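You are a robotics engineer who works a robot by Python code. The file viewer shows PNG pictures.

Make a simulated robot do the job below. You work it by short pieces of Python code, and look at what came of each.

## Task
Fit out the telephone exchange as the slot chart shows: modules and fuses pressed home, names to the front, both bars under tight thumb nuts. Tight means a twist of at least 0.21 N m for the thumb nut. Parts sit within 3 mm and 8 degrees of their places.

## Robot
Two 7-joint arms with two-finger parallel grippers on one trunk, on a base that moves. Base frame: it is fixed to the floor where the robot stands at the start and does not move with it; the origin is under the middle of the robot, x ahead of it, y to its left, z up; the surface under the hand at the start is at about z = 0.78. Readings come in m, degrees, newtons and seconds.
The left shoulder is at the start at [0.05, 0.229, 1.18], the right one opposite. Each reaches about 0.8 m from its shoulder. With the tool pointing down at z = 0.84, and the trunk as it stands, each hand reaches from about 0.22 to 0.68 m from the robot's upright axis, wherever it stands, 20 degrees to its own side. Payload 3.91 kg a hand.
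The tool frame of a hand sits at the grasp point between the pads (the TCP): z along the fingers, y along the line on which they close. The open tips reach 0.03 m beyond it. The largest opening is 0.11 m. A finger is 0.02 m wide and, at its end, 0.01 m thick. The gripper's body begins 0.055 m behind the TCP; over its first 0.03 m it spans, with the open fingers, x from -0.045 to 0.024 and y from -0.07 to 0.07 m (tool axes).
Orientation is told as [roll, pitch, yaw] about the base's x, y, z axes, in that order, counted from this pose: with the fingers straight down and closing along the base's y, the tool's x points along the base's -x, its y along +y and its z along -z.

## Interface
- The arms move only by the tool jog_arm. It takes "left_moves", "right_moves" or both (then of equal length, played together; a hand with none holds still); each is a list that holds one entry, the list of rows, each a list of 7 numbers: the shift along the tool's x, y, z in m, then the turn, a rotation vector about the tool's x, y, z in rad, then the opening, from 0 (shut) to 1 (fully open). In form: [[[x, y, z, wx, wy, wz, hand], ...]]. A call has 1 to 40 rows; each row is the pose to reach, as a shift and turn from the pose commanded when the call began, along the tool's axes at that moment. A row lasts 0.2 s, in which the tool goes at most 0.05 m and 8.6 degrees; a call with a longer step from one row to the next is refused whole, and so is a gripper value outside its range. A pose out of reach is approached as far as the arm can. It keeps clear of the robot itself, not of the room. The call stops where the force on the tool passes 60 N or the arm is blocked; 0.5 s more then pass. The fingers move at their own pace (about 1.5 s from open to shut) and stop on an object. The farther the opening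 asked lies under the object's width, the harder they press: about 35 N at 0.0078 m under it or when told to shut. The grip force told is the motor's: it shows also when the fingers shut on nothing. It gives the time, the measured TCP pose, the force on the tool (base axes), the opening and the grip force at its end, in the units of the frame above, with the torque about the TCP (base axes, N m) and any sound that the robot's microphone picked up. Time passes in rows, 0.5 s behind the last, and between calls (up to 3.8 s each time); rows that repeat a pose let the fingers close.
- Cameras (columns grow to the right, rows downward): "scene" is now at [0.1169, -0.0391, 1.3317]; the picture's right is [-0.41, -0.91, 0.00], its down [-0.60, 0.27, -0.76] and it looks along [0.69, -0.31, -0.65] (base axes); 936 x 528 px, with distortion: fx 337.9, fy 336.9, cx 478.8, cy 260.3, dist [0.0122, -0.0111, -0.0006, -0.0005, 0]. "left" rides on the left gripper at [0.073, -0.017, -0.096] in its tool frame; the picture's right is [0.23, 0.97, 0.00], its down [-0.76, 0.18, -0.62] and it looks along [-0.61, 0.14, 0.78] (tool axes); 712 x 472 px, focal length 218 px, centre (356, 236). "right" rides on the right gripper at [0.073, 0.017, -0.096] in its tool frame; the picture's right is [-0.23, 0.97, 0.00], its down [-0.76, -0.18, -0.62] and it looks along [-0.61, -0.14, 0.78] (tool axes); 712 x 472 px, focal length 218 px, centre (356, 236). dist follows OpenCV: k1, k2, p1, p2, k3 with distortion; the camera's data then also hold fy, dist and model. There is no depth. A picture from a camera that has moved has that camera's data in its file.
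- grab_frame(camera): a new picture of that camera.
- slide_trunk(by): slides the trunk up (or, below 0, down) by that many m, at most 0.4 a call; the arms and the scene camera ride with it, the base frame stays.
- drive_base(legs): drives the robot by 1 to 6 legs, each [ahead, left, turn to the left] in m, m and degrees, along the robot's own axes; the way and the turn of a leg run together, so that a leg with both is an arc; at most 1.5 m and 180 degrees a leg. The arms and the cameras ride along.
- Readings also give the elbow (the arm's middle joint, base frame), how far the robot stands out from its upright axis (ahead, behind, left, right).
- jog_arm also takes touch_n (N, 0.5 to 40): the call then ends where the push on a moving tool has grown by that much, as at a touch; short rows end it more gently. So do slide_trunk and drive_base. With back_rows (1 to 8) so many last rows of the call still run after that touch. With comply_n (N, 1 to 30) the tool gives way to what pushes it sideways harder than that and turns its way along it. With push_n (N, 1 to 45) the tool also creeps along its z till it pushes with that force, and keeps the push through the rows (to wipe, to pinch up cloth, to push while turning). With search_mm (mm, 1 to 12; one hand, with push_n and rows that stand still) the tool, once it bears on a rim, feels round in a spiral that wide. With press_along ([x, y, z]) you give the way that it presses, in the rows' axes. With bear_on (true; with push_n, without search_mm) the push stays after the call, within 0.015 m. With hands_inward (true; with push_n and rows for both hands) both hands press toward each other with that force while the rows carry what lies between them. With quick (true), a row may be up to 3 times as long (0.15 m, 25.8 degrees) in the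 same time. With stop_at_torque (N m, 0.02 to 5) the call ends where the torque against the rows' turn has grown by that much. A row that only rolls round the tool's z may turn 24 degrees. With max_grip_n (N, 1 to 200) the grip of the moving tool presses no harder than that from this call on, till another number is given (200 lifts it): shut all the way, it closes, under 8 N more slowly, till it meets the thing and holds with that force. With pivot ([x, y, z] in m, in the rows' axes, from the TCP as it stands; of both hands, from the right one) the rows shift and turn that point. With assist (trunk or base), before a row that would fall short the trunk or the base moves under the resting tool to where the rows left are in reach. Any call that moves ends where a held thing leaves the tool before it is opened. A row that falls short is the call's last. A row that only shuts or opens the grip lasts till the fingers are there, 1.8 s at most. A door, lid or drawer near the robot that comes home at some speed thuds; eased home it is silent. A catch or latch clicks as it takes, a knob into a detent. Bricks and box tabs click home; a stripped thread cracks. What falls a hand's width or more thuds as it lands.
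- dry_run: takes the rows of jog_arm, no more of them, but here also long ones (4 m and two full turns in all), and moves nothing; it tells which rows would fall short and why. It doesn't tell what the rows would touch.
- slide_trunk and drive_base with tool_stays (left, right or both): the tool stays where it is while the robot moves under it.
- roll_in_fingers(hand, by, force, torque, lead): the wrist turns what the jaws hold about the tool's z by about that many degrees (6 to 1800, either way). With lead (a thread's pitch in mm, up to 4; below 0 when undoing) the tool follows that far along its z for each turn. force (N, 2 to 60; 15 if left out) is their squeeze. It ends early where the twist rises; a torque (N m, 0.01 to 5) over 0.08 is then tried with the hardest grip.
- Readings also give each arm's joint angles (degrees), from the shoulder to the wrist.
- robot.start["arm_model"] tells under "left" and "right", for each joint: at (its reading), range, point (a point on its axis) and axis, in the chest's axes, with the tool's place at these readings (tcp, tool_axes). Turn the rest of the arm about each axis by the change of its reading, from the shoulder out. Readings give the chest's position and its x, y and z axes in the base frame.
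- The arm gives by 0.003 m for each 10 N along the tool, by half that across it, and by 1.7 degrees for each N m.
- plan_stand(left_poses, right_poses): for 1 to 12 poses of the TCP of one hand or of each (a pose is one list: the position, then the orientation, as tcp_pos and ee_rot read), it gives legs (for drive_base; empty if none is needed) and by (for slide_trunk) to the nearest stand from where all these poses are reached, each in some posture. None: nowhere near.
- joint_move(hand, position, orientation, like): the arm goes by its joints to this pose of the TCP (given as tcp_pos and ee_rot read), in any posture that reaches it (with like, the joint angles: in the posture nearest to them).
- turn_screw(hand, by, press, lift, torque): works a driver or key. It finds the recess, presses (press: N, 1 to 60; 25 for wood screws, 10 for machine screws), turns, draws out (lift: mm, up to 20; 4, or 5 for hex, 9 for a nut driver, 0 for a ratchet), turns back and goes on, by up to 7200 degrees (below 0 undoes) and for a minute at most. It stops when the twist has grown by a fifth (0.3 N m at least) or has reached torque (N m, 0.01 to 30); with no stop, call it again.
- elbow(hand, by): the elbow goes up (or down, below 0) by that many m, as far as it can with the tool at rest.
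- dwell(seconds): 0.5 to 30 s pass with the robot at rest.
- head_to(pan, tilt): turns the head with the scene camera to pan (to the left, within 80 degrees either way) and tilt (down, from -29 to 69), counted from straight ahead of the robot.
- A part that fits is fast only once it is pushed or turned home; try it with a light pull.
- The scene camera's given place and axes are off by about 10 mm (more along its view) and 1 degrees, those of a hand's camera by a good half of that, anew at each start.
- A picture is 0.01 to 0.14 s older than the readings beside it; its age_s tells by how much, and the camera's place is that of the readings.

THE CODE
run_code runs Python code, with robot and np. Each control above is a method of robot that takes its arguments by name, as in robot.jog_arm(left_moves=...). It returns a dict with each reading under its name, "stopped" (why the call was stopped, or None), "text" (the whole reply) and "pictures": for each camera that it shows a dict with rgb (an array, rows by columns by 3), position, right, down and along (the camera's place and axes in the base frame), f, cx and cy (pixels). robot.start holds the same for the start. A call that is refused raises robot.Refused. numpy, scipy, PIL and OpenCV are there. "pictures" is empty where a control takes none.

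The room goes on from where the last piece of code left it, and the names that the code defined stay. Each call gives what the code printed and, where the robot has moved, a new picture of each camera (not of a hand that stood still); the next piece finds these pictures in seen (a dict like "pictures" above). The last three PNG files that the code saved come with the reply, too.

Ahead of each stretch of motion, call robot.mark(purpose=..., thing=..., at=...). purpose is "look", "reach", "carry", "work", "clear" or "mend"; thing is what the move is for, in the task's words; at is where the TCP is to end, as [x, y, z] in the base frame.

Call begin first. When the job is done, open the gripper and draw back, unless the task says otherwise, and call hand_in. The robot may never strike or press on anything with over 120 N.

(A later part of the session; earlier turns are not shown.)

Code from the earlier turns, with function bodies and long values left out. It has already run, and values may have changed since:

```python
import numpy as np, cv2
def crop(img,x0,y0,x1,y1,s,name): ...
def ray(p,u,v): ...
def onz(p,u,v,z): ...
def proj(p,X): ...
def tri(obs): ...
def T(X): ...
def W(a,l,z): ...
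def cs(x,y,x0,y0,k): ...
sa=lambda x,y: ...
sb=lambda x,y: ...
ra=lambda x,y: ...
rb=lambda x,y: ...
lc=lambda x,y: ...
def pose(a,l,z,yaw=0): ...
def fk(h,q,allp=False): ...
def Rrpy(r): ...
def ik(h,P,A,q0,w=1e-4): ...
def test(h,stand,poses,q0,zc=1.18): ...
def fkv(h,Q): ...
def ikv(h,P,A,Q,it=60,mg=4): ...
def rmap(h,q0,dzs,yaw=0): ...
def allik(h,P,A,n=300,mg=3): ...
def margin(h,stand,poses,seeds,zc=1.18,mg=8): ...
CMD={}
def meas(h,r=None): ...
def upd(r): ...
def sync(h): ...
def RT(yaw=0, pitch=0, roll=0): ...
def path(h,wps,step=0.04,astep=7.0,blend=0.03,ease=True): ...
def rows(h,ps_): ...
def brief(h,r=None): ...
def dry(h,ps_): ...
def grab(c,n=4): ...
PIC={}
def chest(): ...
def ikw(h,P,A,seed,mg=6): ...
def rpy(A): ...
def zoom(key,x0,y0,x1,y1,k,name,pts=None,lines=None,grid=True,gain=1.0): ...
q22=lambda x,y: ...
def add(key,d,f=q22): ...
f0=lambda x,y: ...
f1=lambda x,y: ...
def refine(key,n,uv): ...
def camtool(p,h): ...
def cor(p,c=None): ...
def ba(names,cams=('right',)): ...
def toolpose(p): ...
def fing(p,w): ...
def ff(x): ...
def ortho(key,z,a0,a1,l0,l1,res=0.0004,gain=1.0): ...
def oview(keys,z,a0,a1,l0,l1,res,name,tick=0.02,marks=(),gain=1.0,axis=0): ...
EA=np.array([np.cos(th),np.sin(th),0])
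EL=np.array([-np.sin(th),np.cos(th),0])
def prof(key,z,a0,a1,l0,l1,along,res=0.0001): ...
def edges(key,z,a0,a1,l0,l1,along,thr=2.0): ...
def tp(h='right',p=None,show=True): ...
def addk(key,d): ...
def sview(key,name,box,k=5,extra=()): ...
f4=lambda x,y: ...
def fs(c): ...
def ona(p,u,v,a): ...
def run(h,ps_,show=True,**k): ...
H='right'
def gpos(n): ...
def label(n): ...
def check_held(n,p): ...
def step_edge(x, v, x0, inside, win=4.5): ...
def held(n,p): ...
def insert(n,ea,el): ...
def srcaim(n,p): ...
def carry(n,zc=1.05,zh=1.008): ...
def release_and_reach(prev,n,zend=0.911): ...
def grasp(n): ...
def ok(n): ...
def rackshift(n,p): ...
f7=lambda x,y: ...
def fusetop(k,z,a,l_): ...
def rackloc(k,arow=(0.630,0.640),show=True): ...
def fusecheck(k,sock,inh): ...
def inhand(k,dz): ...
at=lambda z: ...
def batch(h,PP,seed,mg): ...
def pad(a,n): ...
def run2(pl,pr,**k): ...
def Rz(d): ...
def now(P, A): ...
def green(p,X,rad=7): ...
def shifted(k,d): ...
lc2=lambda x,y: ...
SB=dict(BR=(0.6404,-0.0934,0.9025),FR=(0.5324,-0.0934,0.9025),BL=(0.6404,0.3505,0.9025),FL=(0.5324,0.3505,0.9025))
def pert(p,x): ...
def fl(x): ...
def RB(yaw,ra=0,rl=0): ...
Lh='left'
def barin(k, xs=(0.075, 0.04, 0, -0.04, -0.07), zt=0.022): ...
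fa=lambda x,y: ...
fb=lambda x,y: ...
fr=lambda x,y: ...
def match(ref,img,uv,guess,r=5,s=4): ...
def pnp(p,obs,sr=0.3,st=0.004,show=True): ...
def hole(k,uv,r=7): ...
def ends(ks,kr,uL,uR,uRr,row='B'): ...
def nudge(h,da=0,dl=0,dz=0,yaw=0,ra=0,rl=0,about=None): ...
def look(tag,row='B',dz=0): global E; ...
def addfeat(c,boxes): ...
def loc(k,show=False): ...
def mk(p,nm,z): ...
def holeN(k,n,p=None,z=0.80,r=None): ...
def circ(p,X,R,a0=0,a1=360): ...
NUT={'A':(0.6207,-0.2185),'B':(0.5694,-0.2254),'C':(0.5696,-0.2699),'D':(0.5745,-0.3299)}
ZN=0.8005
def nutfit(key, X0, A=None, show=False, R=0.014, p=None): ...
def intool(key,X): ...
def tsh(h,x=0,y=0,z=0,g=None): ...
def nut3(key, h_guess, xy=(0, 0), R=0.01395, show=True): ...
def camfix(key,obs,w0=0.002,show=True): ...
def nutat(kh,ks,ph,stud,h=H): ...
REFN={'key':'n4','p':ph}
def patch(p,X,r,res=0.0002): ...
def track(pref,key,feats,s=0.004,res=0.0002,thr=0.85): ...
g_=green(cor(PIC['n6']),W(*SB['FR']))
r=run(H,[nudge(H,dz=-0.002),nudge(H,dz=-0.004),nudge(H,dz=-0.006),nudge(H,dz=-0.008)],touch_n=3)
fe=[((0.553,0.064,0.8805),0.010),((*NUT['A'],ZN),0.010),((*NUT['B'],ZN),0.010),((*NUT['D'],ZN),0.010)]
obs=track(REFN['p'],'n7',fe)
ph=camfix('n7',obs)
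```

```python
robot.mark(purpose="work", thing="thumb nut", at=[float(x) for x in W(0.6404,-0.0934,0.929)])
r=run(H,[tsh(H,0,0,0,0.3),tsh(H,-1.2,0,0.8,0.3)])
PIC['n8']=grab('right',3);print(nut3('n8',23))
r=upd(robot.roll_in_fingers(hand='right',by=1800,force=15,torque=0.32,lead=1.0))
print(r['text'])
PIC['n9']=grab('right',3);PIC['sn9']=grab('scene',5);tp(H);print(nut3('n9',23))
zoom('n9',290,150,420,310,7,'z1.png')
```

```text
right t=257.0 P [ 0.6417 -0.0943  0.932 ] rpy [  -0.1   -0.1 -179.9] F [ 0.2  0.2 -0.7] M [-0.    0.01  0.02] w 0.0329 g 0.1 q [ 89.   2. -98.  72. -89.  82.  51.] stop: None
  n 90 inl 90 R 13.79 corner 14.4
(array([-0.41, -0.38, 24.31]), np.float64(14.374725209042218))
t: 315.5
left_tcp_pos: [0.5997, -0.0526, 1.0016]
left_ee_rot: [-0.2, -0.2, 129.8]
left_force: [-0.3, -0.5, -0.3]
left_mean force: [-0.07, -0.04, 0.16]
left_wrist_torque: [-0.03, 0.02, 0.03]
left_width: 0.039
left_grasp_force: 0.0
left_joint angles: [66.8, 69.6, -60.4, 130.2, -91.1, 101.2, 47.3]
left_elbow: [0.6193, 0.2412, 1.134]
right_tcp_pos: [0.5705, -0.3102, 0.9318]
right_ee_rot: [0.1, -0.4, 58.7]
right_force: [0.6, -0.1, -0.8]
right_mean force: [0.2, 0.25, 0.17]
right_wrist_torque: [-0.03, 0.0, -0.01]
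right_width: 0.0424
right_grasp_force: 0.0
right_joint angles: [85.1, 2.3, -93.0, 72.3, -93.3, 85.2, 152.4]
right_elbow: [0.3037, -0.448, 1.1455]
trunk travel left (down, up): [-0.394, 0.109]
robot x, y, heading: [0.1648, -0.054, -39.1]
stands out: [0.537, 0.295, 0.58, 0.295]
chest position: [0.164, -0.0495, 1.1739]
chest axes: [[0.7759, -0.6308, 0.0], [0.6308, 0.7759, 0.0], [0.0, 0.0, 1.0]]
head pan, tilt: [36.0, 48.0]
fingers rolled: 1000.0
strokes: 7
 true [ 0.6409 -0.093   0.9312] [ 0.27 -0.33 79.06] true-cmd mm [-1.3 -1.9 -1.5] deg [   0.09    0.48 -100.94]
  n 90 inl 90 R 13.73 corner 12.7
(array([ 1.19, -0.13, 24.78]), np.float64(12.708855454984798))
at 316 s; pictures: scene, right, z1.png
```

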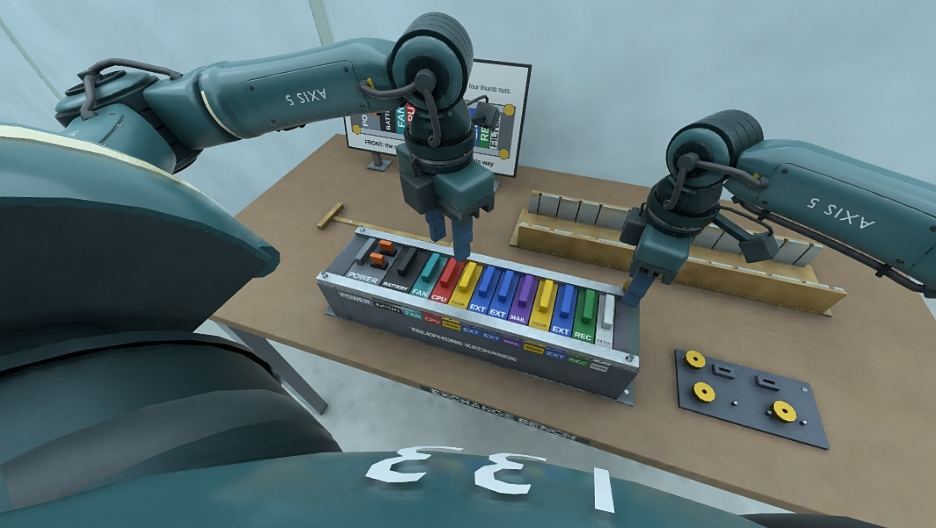

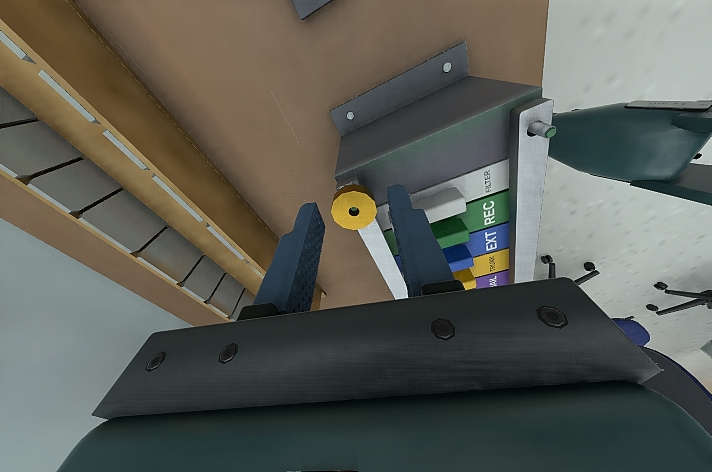

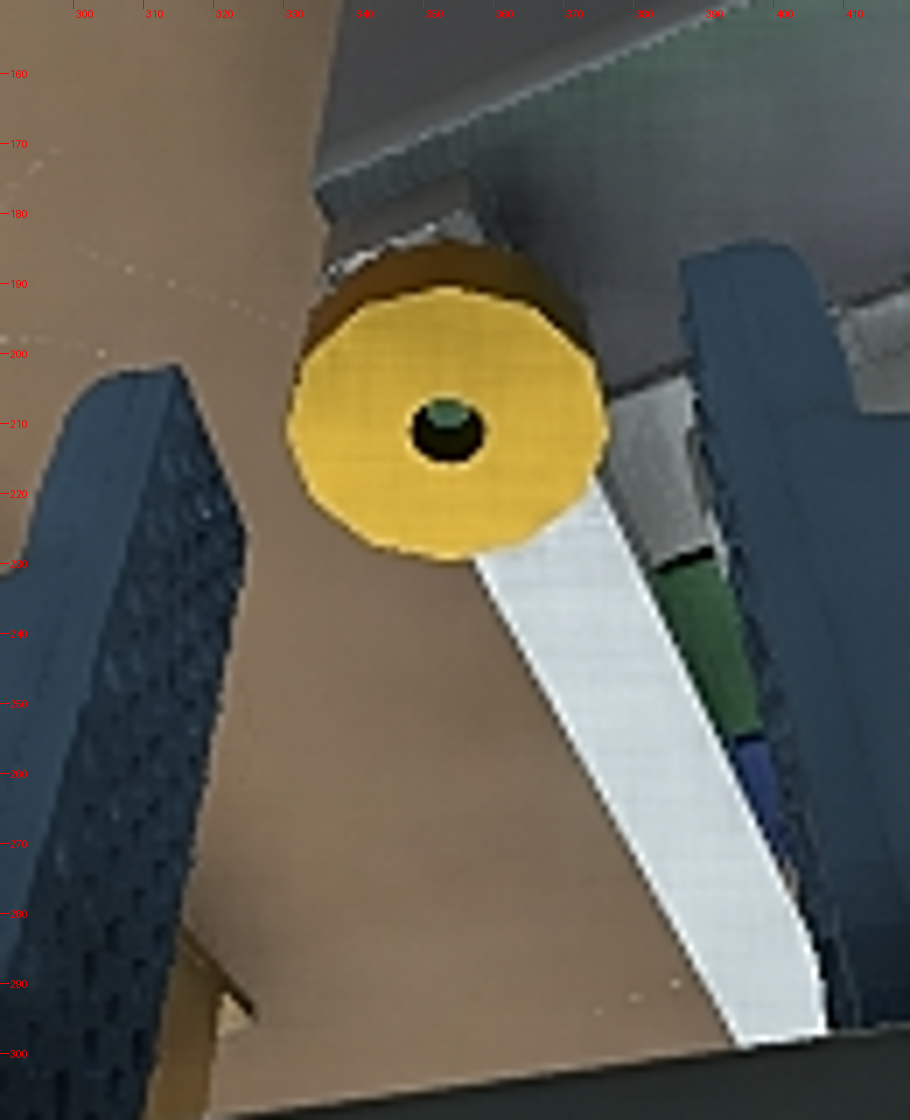

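```python
print(r['stopped'],[k for k in r if k not in robot.start])
r=upd(robot.roll_in_fingers(hand='right',by=900,force=15,torque=0.32,lead=1.0))
print(r['stopped']);print({k:r[k] for k in r if k not in robot.start});brief(H)
PIC['n10']=grab('right',3);PIC['sn10']=grab('scene',5);tp(H);print(nut3('n10',23))
zoom('n10',290,150,420,310,7,'z1.png')
```

```text
None ['left_mean force', 'right_mean force', 'fingers rolled', 'strokes']
the twist at the wrist rose to the torque asked for
{'left_mean force': [0.15, 0.08, -0.09], 'right_mean force': [0.06, 0.0, 0.07], 'fingers rolled': 784.0, 'strokes': 8}
right t=390.2 P [ 0.6411 -0.0931  0.9286] rpy [ -0.5  -0.6 151.2] F [ 0.6 -1.   0.1] M [-0.    0.01 -0.01] w 0.043 g 0.0 q [ 84.   2. -93.  72. -94.  85.  80.] stop: the twist at the wrist rose to the torque asked for
 true [ 0.6407 -0.0934  0.9288] [ -0.5   -0.52 151.27] true-cmd mm [-1.5 -2.3 -3.9] deg [  0.62   0.38 -28.73]
  n 90 inl 90 R 13.86 corner 22.6
(array([ 0.98, -0.13, 23.73]), np.float64(22.639793261074626))
at 390 s; pictures: scene, right, z1.png
```

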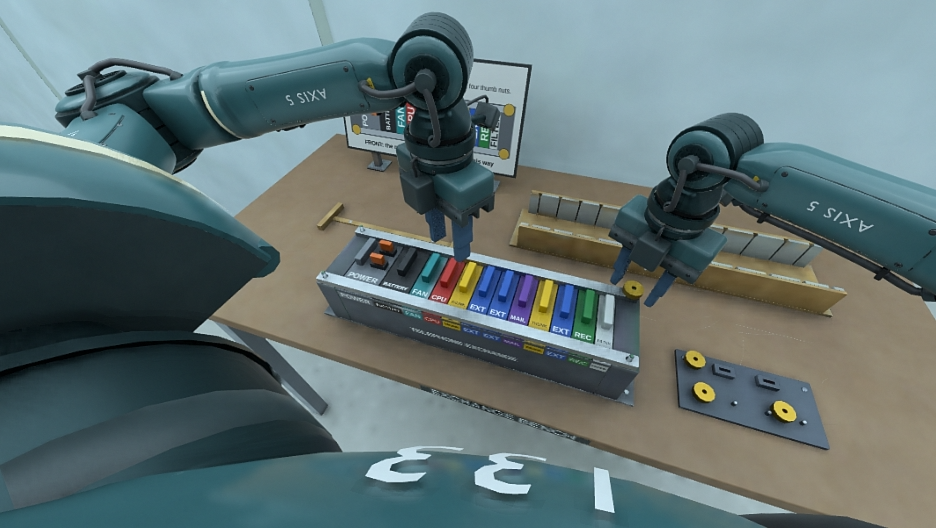

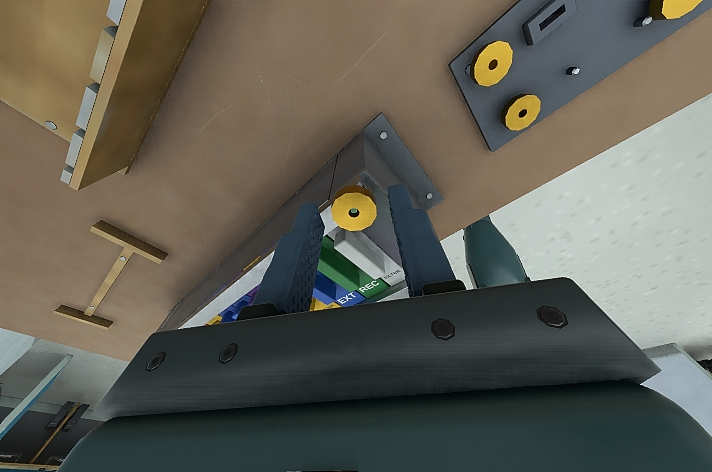

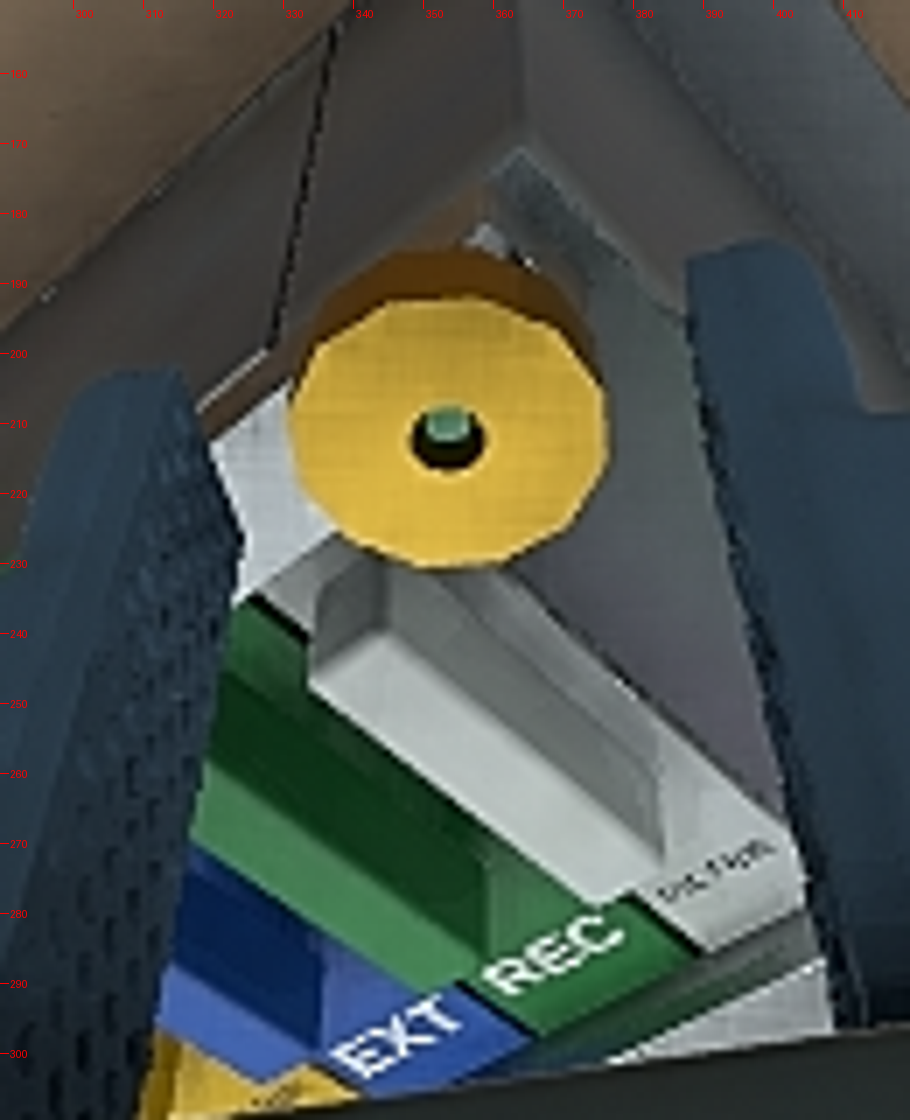

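```python
Pm,Am=meas(H);Pt,At=tp(H,show=False);CMD[H]=[(Pm+Pt)/2,At,0.39]
P0=T(CMD[H][0])
robot.mark(purpose="reach", thing="thumb nut", at=[float(x) for x in W(*NUT['D'],0.8235)])
ps=path(H,[(W(P0[0],P0[1],0.962),RT(151),0.39),(W(0.612,-0.20,0.962),RT(148),0.38),(W(0.578,-0.32,0.90),RT(144),0.36),(W(*NUT['D'],0.850),RT(143.4),0.36)],step=0.035,blend=[0.014,0.04,0.025])
r=run(H,ps)
PIC['d1']=grab('right',3);tp(H);print(nut3('d1',50,R=0.0139))
```

```text
right t=392.8 P [ 0.5737 -0.3283  0.8494] rpy [ -0.2  -0.1 143.4] F [ 0.2 -0.2  0.1] M [0.02 0.02 0.02] w 0.04 g 0.1 q [  77.   39.  -95.   89. -100.   76.   70.] stop: None
 true [ 0.5728 -0.3284  0.8502] [ -0.22  -0.04 143.32] true-cmd mm [-1.7  1.5  0.2] deg [ 0.2  -0.1  -0.08]
  n 90 inl 89 R 14.07 corner 15.2
(array([ 1.34,  0.21, 48.36]), np.float64(15.233606744909375))
at 393 s; pictures: scene, right
```

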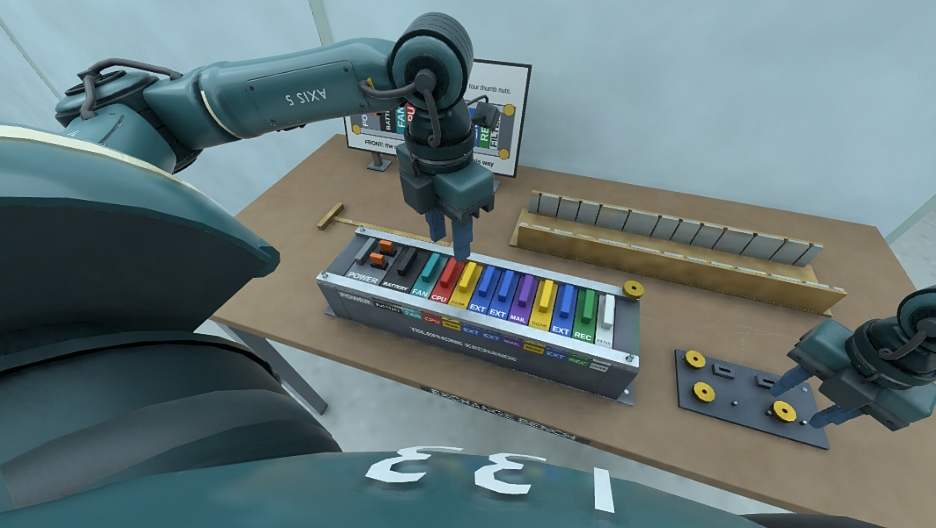

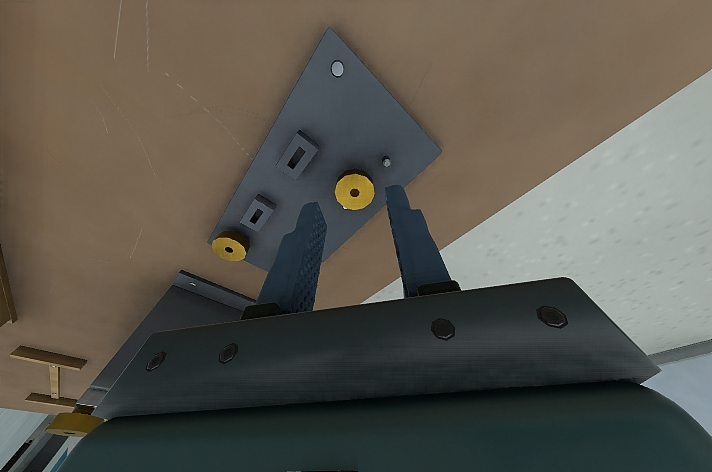

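```python
r=run(H,[tsh(H,0.7,0.1,12),tsh(H,1.1,0.2,21,0.34),tsh(H,1.1,0.2,25.3,0.31),tsh(H,1.1,0.2,25.3,0.30),tsh(H,1.1,0.2,25.3,0.0)])
assert 0.022<r['right_width']<0.029
PIC['d2']=grab('right',3);print(nut3('d2',23,R=0.01385))
P0=T(CMD[H][0])
robot.mark(purpose="carry", thing="thumb nut", at=[float(x) for x in W(0.5324,-0.0934,0.933)])
ps=[tsh(H,0,0,-6)];c0=list(CMD[H]);CMD[H]=list(ps[-1])
ps+=path(H,[(W(P0[0],P0[1],0.865),RT(146),0),(W(0.548,-0.20,0.968),RT(168),0),(W(0.5350,-0.0925,0.972),RT(180),0)],step=0.035,blend=0.03);CMD[H]=c0
r=run(H,ps)
PIC['d3']=grab('right',3);PIC['sd3']=grab('scene',5);tp(H);print(nut3('d3',23,R=0.01385))
zoom('d3',290,80,420,260,6,'z1.png')
```

```text
right t=394.4 P [ 0.5748 -0.3302  0.8242] rpy [ -0.2   0.  143.4] F [ 0.5 -0.  -0.3] M [-0.04 -0.04  0.03] w 0.027 g 34.6 q [  74.   38.  -96.   87. -102.   74.   69.] stop: None
   {'left_mean force': [0.12, -0.22, -0.36], 'right_mean force': [0.03, -0.16, -0.19]}
  n 90 inl 79 R 13.86 corner 16.5
(array([-0.17,  0.01, 22.9 ]), np.float64(16.478497132882026))
right t=397.2 P [ 0.5348 -0.0931  0.9727] rpy [  0.   -0.3 179.9] F [ 0.7 -0.5 -0.5] M [ 0.01 -0.02  0.  ] w 0.027 g 35.5 q [ 89.  13. -90. 103. -91.  90.  71.] stop: None
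 true [ 0.5335 -0.094   0.9727] [  0.12  -0.07 179.92] true-cmd mm [-1.5 -1.5  0.7] deg [-0.12  0.07 -0.08]
  n 62 inl 52 R 13.74 corner 15.0
(array([-0.67, -0.11, 23.9 ]), np.float64(15.037135426090371))
at 397 s; pictures: scene, right, z1.png
```

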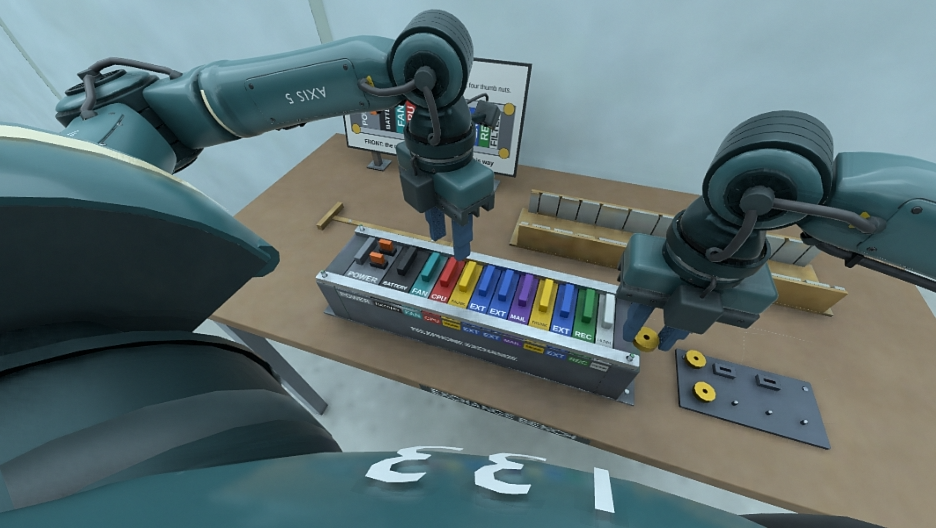

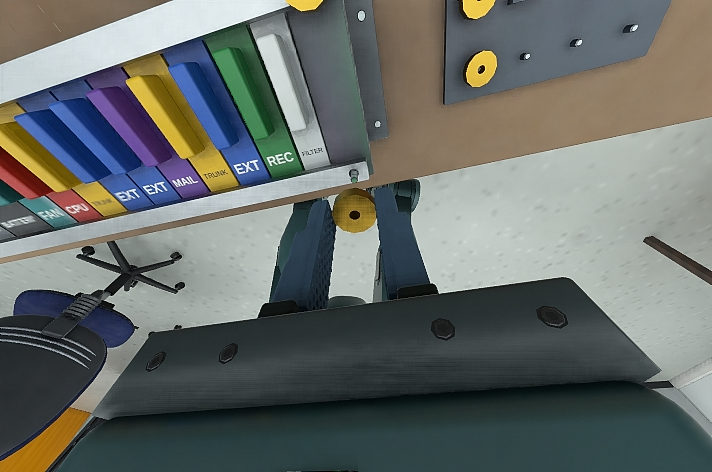

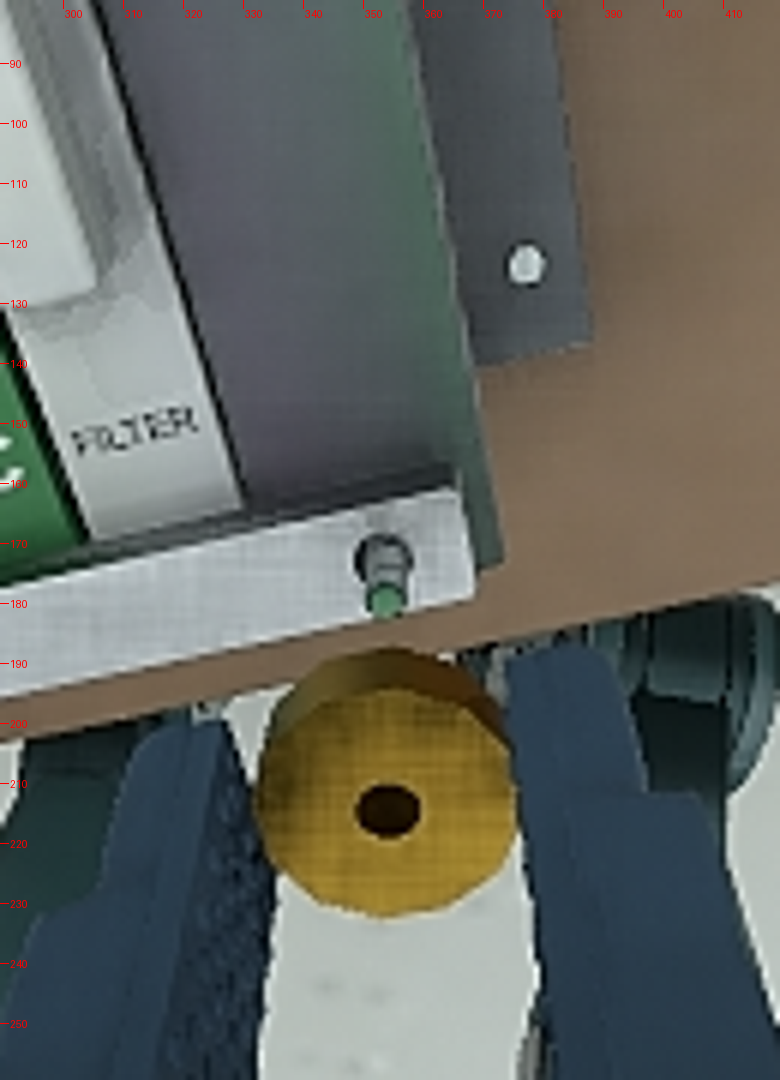

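```python
p=cor(PIC['d3']);gF=green(p,W(*SB['FR']));uB=holeN('d3','B',p)
ph=camfix('d3',[(SB['FR'],gF),(SB['FR'],gF),((0.5696,-0.2255,ZN),uB)],w0=0.0012)
print(T(onz(p,*gF,0.9025)))
a1,a2=nutat('d3','sd3',ph,'FR')
ps_=loc('sd3');print(proj(ps_,W(*SB['FR'])),green(ps_,W(*SB['FR']),4))
REFN={'key':'d3','p':ph}
```

```text
cam shift [-1.3  0.3  0.9] res px [ 0.   0.1  0.   0.1 -0.1 -0.1]
[ 0.5341 -0.0938  0.9025]
  nut top - stud top mm: by size [-1.  -0.2 47. ]  by two views [-1.5 -0.5 46.5] miss 0.7 in tool [-1.26  0.11 24.61]
[[631.6294 354.5947]] [632.1632 355.6251]
at 397 s; pictures: none, as the robot has not moved
```

```python
r=run(H,[nudge(H,da=0.0007,dl=0.0004,dz=-0.012),nudge(H,da=0.0009,dl=0.0006,dz=-0.023),nudge(H,da=0.0009,dl=0.0006,dz=-0.028)])
PIC['d4']=grab('right',3);PIC['sd4']=grab('scene',5);tp(H)
fe=[((0.5405,-0.1055,0.8905),0.003),((0.553,-0.064,0.8805),0.009),((0.553,-0.032,0.8805),0.010),((0.553,0.0,0.8805),0.010),((0.553,0.064,0.8805),0.010),((*NUT['B'],ZN),0.010)]
obs=track(REFN['p'],'d4',fe)
ph=camfix('d4',obs);nutat('d4','sd4',ph,'FR')
zoom('d4',290,140,420,260,7,'z1.png')
```

```text
right t=398.2 P [ 0.5358 -0.0923  0.9444] rpy [ -0.1  -0.2 179.9] F [-0.1  0.6 -1.5] M [-0.02  0.   -0.02] w 0.027 g 35.0 q [ 87.  13. -94. 102. -94.  86.  71.] stop: None
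 true [ 0.5337 -0.0921  0.9441] [  0.08  -0.12 179.89] true-cmd mm [-2.2 -0.2  0.1] deg [-0.08  0.12 -0.11]
   feat [ 0.54  -0.106  0.89 ] [0.2 0.8] 0.93 True
   feat [ 0.553 -0.064  0.88 ] [0.2 0.6] 0.88 True
   feat [ 0.553 -0.032  0.88 ] [0.2 0.6] 0.98 True
   feat [0.553 0.    0.88 ] [0.  0.6] 0.97 True
   feat [0.553 0.064 0.88 ] [0.  0.4] 0.98 True
   feat [ 0.569 -0.225  0.8  ] [0. 1.] 0.96 True
  cam shift [ 0.  -0.8  0.4] res px [ 0.   0.1 -0.1  0.1  0.1  0.1  0.  -0.2 -0.  -0.1  0.  -0. ]
  nut top - stud top mm: by size [ 0.   0.6 17.2]  by two views [-0.1  0.3 17.3] miss 0.7 in tool [-1.34  0.16 24.69]
at 398 s; pictures: scene, right, z1.png
```

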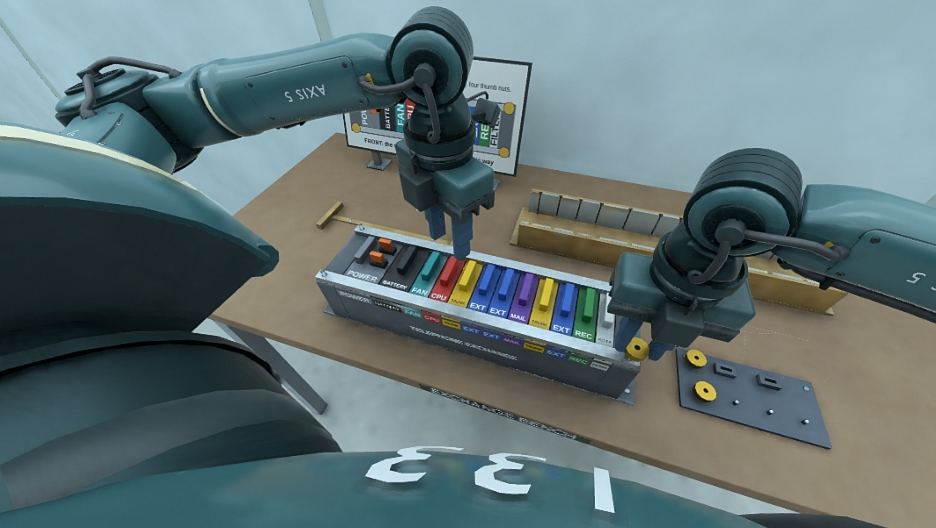

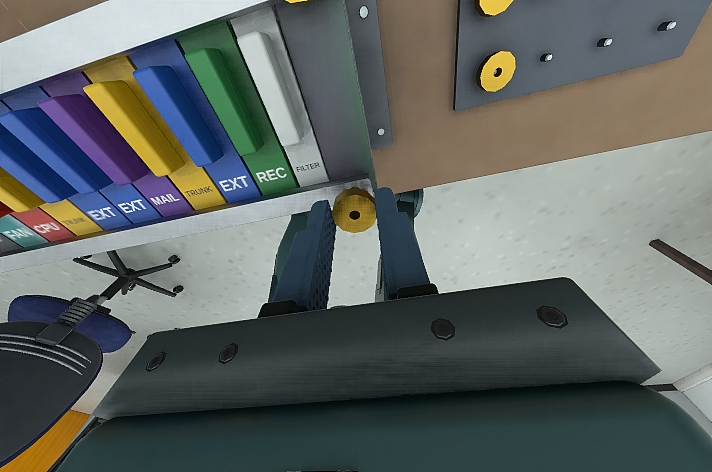

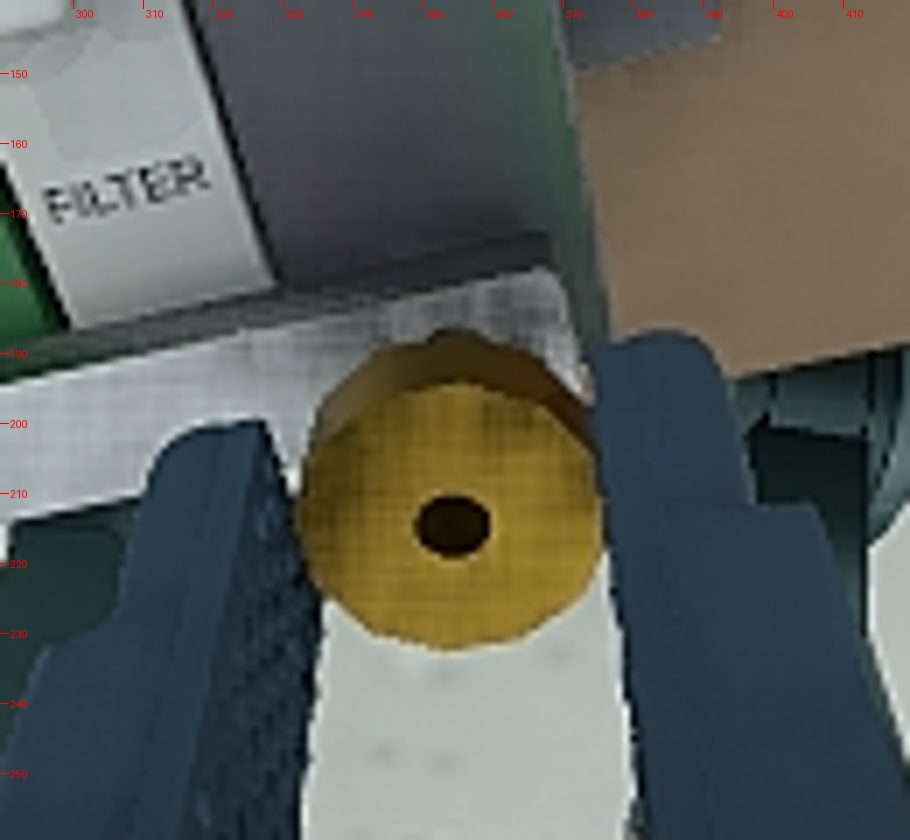

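```python
r=run(H,[nudge(H,dl=-0.0003,dz=-0.002),nudge(H,dl=-0.0003,dz=-0.005),nudge(H,dl=-0.0003,dz=-0.008),nudge(H,dl=-0.0003,dz=-0.010),nudge(H,dl=-0.0003,dz=-0.012),nudge(H,dl=-0.0003,dz=-0.014)],touch_n=3)
PIC['d5']=grab('right',3);PIC['sd5']=grab('scene',5);tp(H)
obs=track(REFN['p'],'d5',fe[1:])
ph=camfix('d5',obs);nutat('d5','sd5',ph,'FR')
```

```text
right t=400.0 P [ 0.5354 -0.092   0.9332] rpy [  0.   -0.3 179.9] F [0.  0.  0.6] M [-0.05  0.01 -0.01] w 0.027 g 35.4 q [ 86.  13. -94. 102. -95.  86.  71.] stop: stopped in row 6 (right hand): the force on the tool changed by as much as was asked; the commanded pose now lies on the row's line, as far along as the tool got
   {'stopped in row 6 (right hand)': "the force on the tool changed by as much as was asked; the commanded pose now lies on the row's line, as far along as the tool got"}
 true [ 0.534  -0.0929  0.9336] [  0.1   -0.14 180.  ] true-cmd mm [-1.9 -0.7  0. ] deg [-0.1   0.14 -0.  ]
   feat [ 0.553 -0.064  0.88 ] [0.4 0.6] 0.84 False
   feat [ 0.553 -0.032  0.88 ] [0.2 0.4] 0.97 True
   feat [0.553 0.    0.88 ] [0.2 0.4] 0.98 True
   feat [0.553 0.064 0.88 ] [0.  0.2] 0.97 True
   feat [ 0.569 -0.225  0.8  ] [0.6 1.2] 0.98 True
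  cam shift [-0.1 -0.7  0.5] res px [-0.1 -0.1  0.  -0.1 -0.2 -0.3  0.2  0.6]
  nut top - stud top mm: by size [-0.2 -0.1  6.2]  by two views [ 0.  -0.5  6.8] miss 0.7 in tool [-1.37  0.22 24.78]
at 400 s; pictures: scene, right
```

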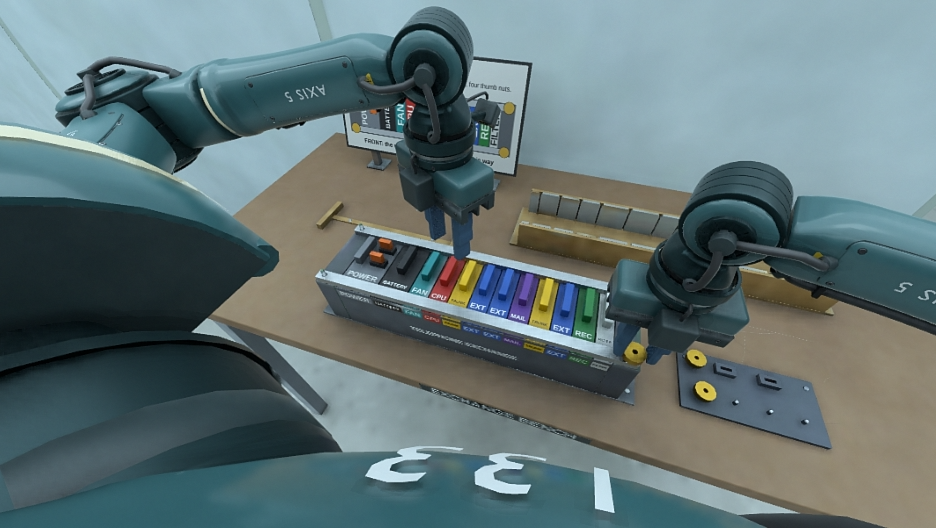

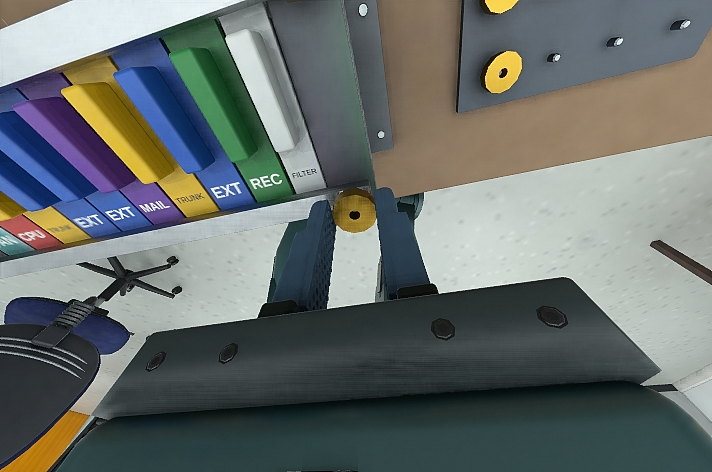

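```python
robot.mark(purpose="work", thing="thumb nut", at=[float(x) for x in W(0.5324,-0.0934,0.929)])
def spin(h,key,tot=0,maxcalls=2,torque=0.32):
    for i in range(maxcalls):
        r=upd(robot.roll_in_fingers(hand=h,by=1800 if i==0 and tot==0 else 1000,force=15,torque=torque,lead=1.0))
        tot+=r.get('fingers rolled',0);brief(h);print('  ',{k:r[k] for k in r if k not in robot.start and 'force' not in k and 'allow' not in k},tot)
        PIC[key]=grab(h,3);P_,A_=tp(h,show=False);n_,c=nut3(key,23.5,R=0.01385,show=False);print('   nut in tool',n_,'top z %.4f'%(P_[2]-n_[2]/1000))
        if r['stopped'] or n_[2]>26.5 or n_[2]<21: break
    return r
r=spin(H,'d6')
zoom('d6',290,150,420,280,7,'z1.png')
```

```text
right t=467.0 P [ 0.5338 -0.0926  0.9287] rpy [-0.6  0.  98.9] F [-0.3  0.2 -0.9] M [ 0.04 -0.02  0.01] w 0.0425 g 0.1 q [  73.   13.  -82.  103. -106.   97.  150.] stop: None
   {'fingers rolled': 1160.0, 'strokes': 7} 1160.0
   nut in tool [ 1.18 -0.04 22.14] top z 0.9074
right t=508.6 P [ 0.5342 -0.0918  0.929 ] rpy [ -0.3  -0.4 115.1] F [ 0.1  0.4 -1.4] M [ 0.01 -0.02  0.03] w 0.0431 g 0.1 q [  73.   13.  -82.  103. -105.   97.  134.] stop: it turns too hard, or the strokes slip, at about 0.31 N m
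   {'fingers rolled': 330.0, 'strokes': 5} 1490.0
   nut in tool [ 1.1  -0.03 22.16] top z 0.9063
at 509 s; pictures: scene, right, z1.png
```

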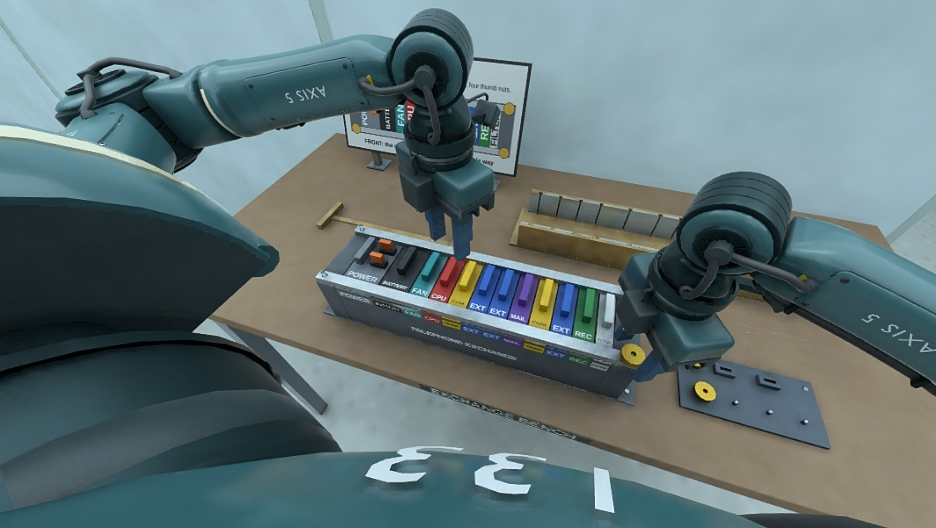

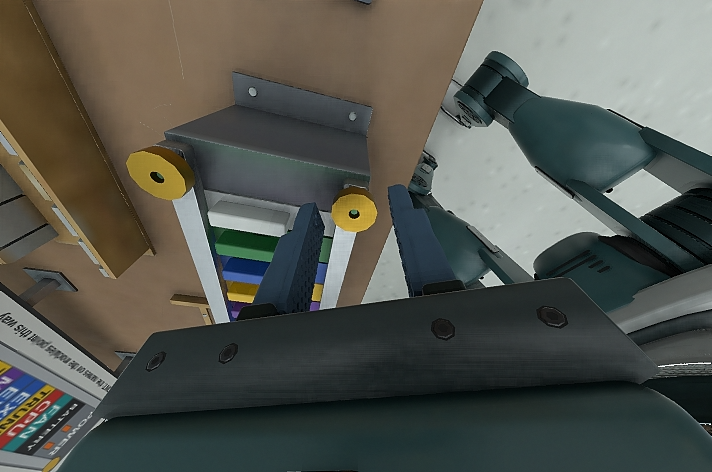

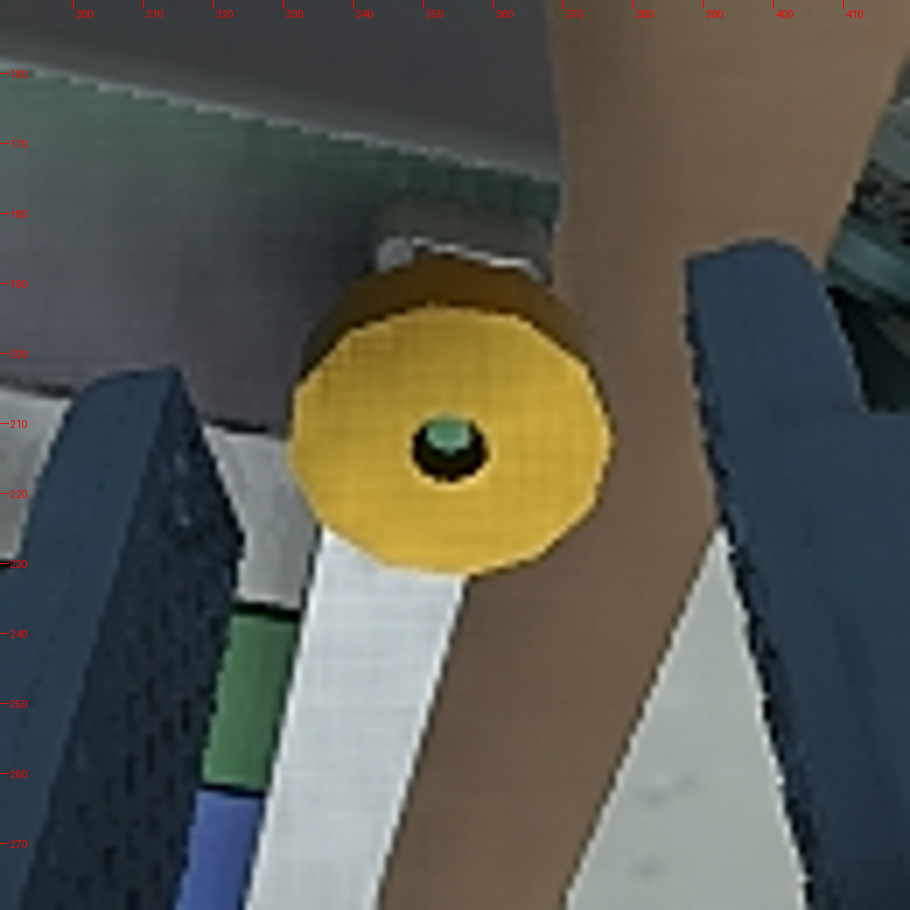

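```python
Pm,Am=meas(H);Pt,At=tp(H,show=False);CMD[H]=[(Pm+Pt)/2,At,0.39]
P0=T(CMD[H][0])
pr=path(H,[(W(P0[0],P0[1],0.975),RT(117),0.39),(W(0.47,-0.45,1.02),RT(140),0.39)],step=0.042,blend=0.02)
pl=path(Lh,[(W(0.575,-0.16,0.995),RT(140),0.36),(W(0.570,-0.222,0.92),RT(136),0.36),(W(0.5694+0.003,-0.2254,0.851),RT(135.5),0.36)],step=0.034,blend=[0.05,0.025])
print(len(pl),len(pr))
n=max(len(pl),len(pr));print(robot.dry_run(left_moves=[rows('left',pad(pl,n))],right_moves=[rows('right',pad(pr,n))])['text'])
for a,b in zip(pad(pl,n),pad(pr,n)): print(T(a[0]),T(b[0]),round(np.linalg.norm((a[0]-b[0])[:2]),3))
```

```text
16 12
every row is in reach
[0.5797 0.1436 0.9997] [ 0.5338 -0.0927  0.9477] 0.241
[0.5792 0.1109 0.9992] [ 0.5317 -0.1042  0.9754] 0.22
[0.5787 0.0781 0.9987] [ 0.5253 -0.1402  0.981 ] 0.225
[0.5782 0.0453 0.9982] [ 0.5187 -0.1773  0.9857] 0.23
[0.5777 0.0126 0.9977] [ 0.512  -0.2144  0.9903] 0.236
[ 0.5772 -0.0202  0.9972] [ 0.5054 -0.2515  0.995 ] 0.242
[ 0.5767 -0.053   0.9967] [ 0.4988 -0.2886  0.9997] 0.248
[ 0.5762 -0.0857  0.9962] [ 0.4922 -0.3257  1.0043] 0.254
[ 0.5756 -0.1184  0.9954] [ 0.4856 -0.3628  1.009 ] 0.261
[ 0.5748 -0.1483  0.989 ] [ 0.4789 -0.3999  1.0137] 0.269
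[ 0.5737 -0.1741  0.9742] [ 0.4723 -0.437   1.0184] 0.282
[ 0.5721 -0.1961  0.9513] [ 0.47 -0.45  1.02] 0.274
[ 0.5707 -0.2153  0.9254] [ 0.47 -0.45  1.02] 0.255
[ 0.5709 -0.2232  0.8952] [ 0.47 -0.45  1.02] 0.248
[ 0.572  -0.2248  0.8624] [ 0.47 -0.45  1.02] 0.247
[ 0.5724 -0.2254  0.851 ] [ 0.47 -0.45  1.02] 0.247
at 509 s; pictures: scene
```

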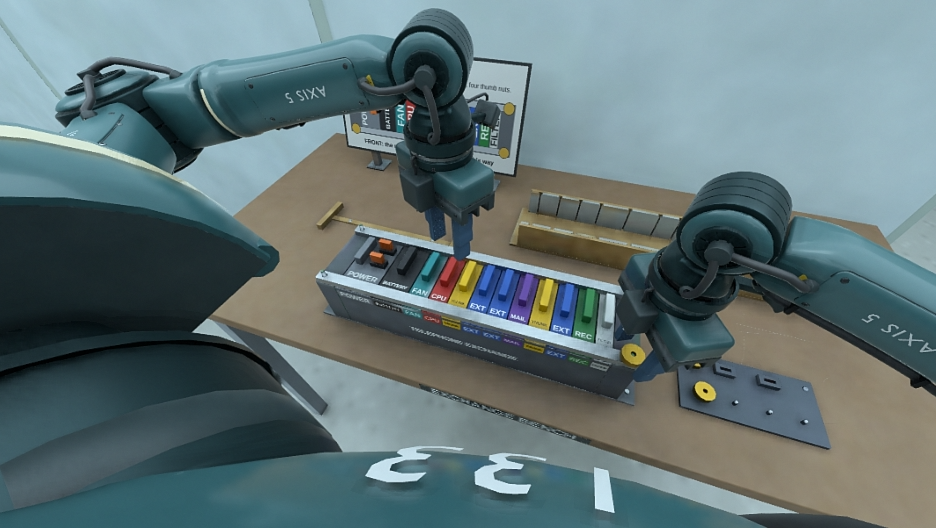

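```python
robot.mark(purpose="reach", thing="thumb nut", at=[float(x) for x in W(*NUT['B'],0.8235)])
r=run2(pl,pr)
PIC['b1']=grab('left',3);tp(Lh);print(nut3('b1',50,R=0.0139))
p=cor(PIC['b1']);X,R_,c=nutfit('b1',W(*NUT['B'],ZN),show=True);print(T(X),intool('b1',X))
zoom('b1',290,140,420,260,7,'z1.png')
```

```text
left t=512.2 P [ 0.5735 -0.2256  0.8504] rpy [  0.1  -0.4 135.8] F [ 0.5  0.5 -0.4] M [-0.01 -0.01 -0.01] w 0.039 g 0.1 q [  72.   -5.  -91.   65. -106.   84.   46.] stop: None
right t=512.2 P [ 0.4689 -0.4489  1.0192] rpy [ -0.2  -0.1 139.8] F [ 0.2 -0.2  0.2] M [0.03 0.02 0.02] w 0.0431 g 0.0 q [ 79.  67. -70. 107. -91. 100.  60.] stop: None
 true [ 0.5726 -0.2255  0.8487] [  0.07  -0.31 135.84] true-cmd mm [ 0.2 -0.1 -2.3] deg [0.17 0.27 0.34]
  n 90 inl 89 R 14.16 corner 16.5
(array([-1.63,  1.67, 47.53]), np.float64(16.48733635719154))
  n 90 inl 88 R 14.01 corner 0.4
[ 0.5697 -0.2252  0.8005] [-2.01  1.77 48.24]
at 512 s; pictures: scene, right, left, z1.png
```

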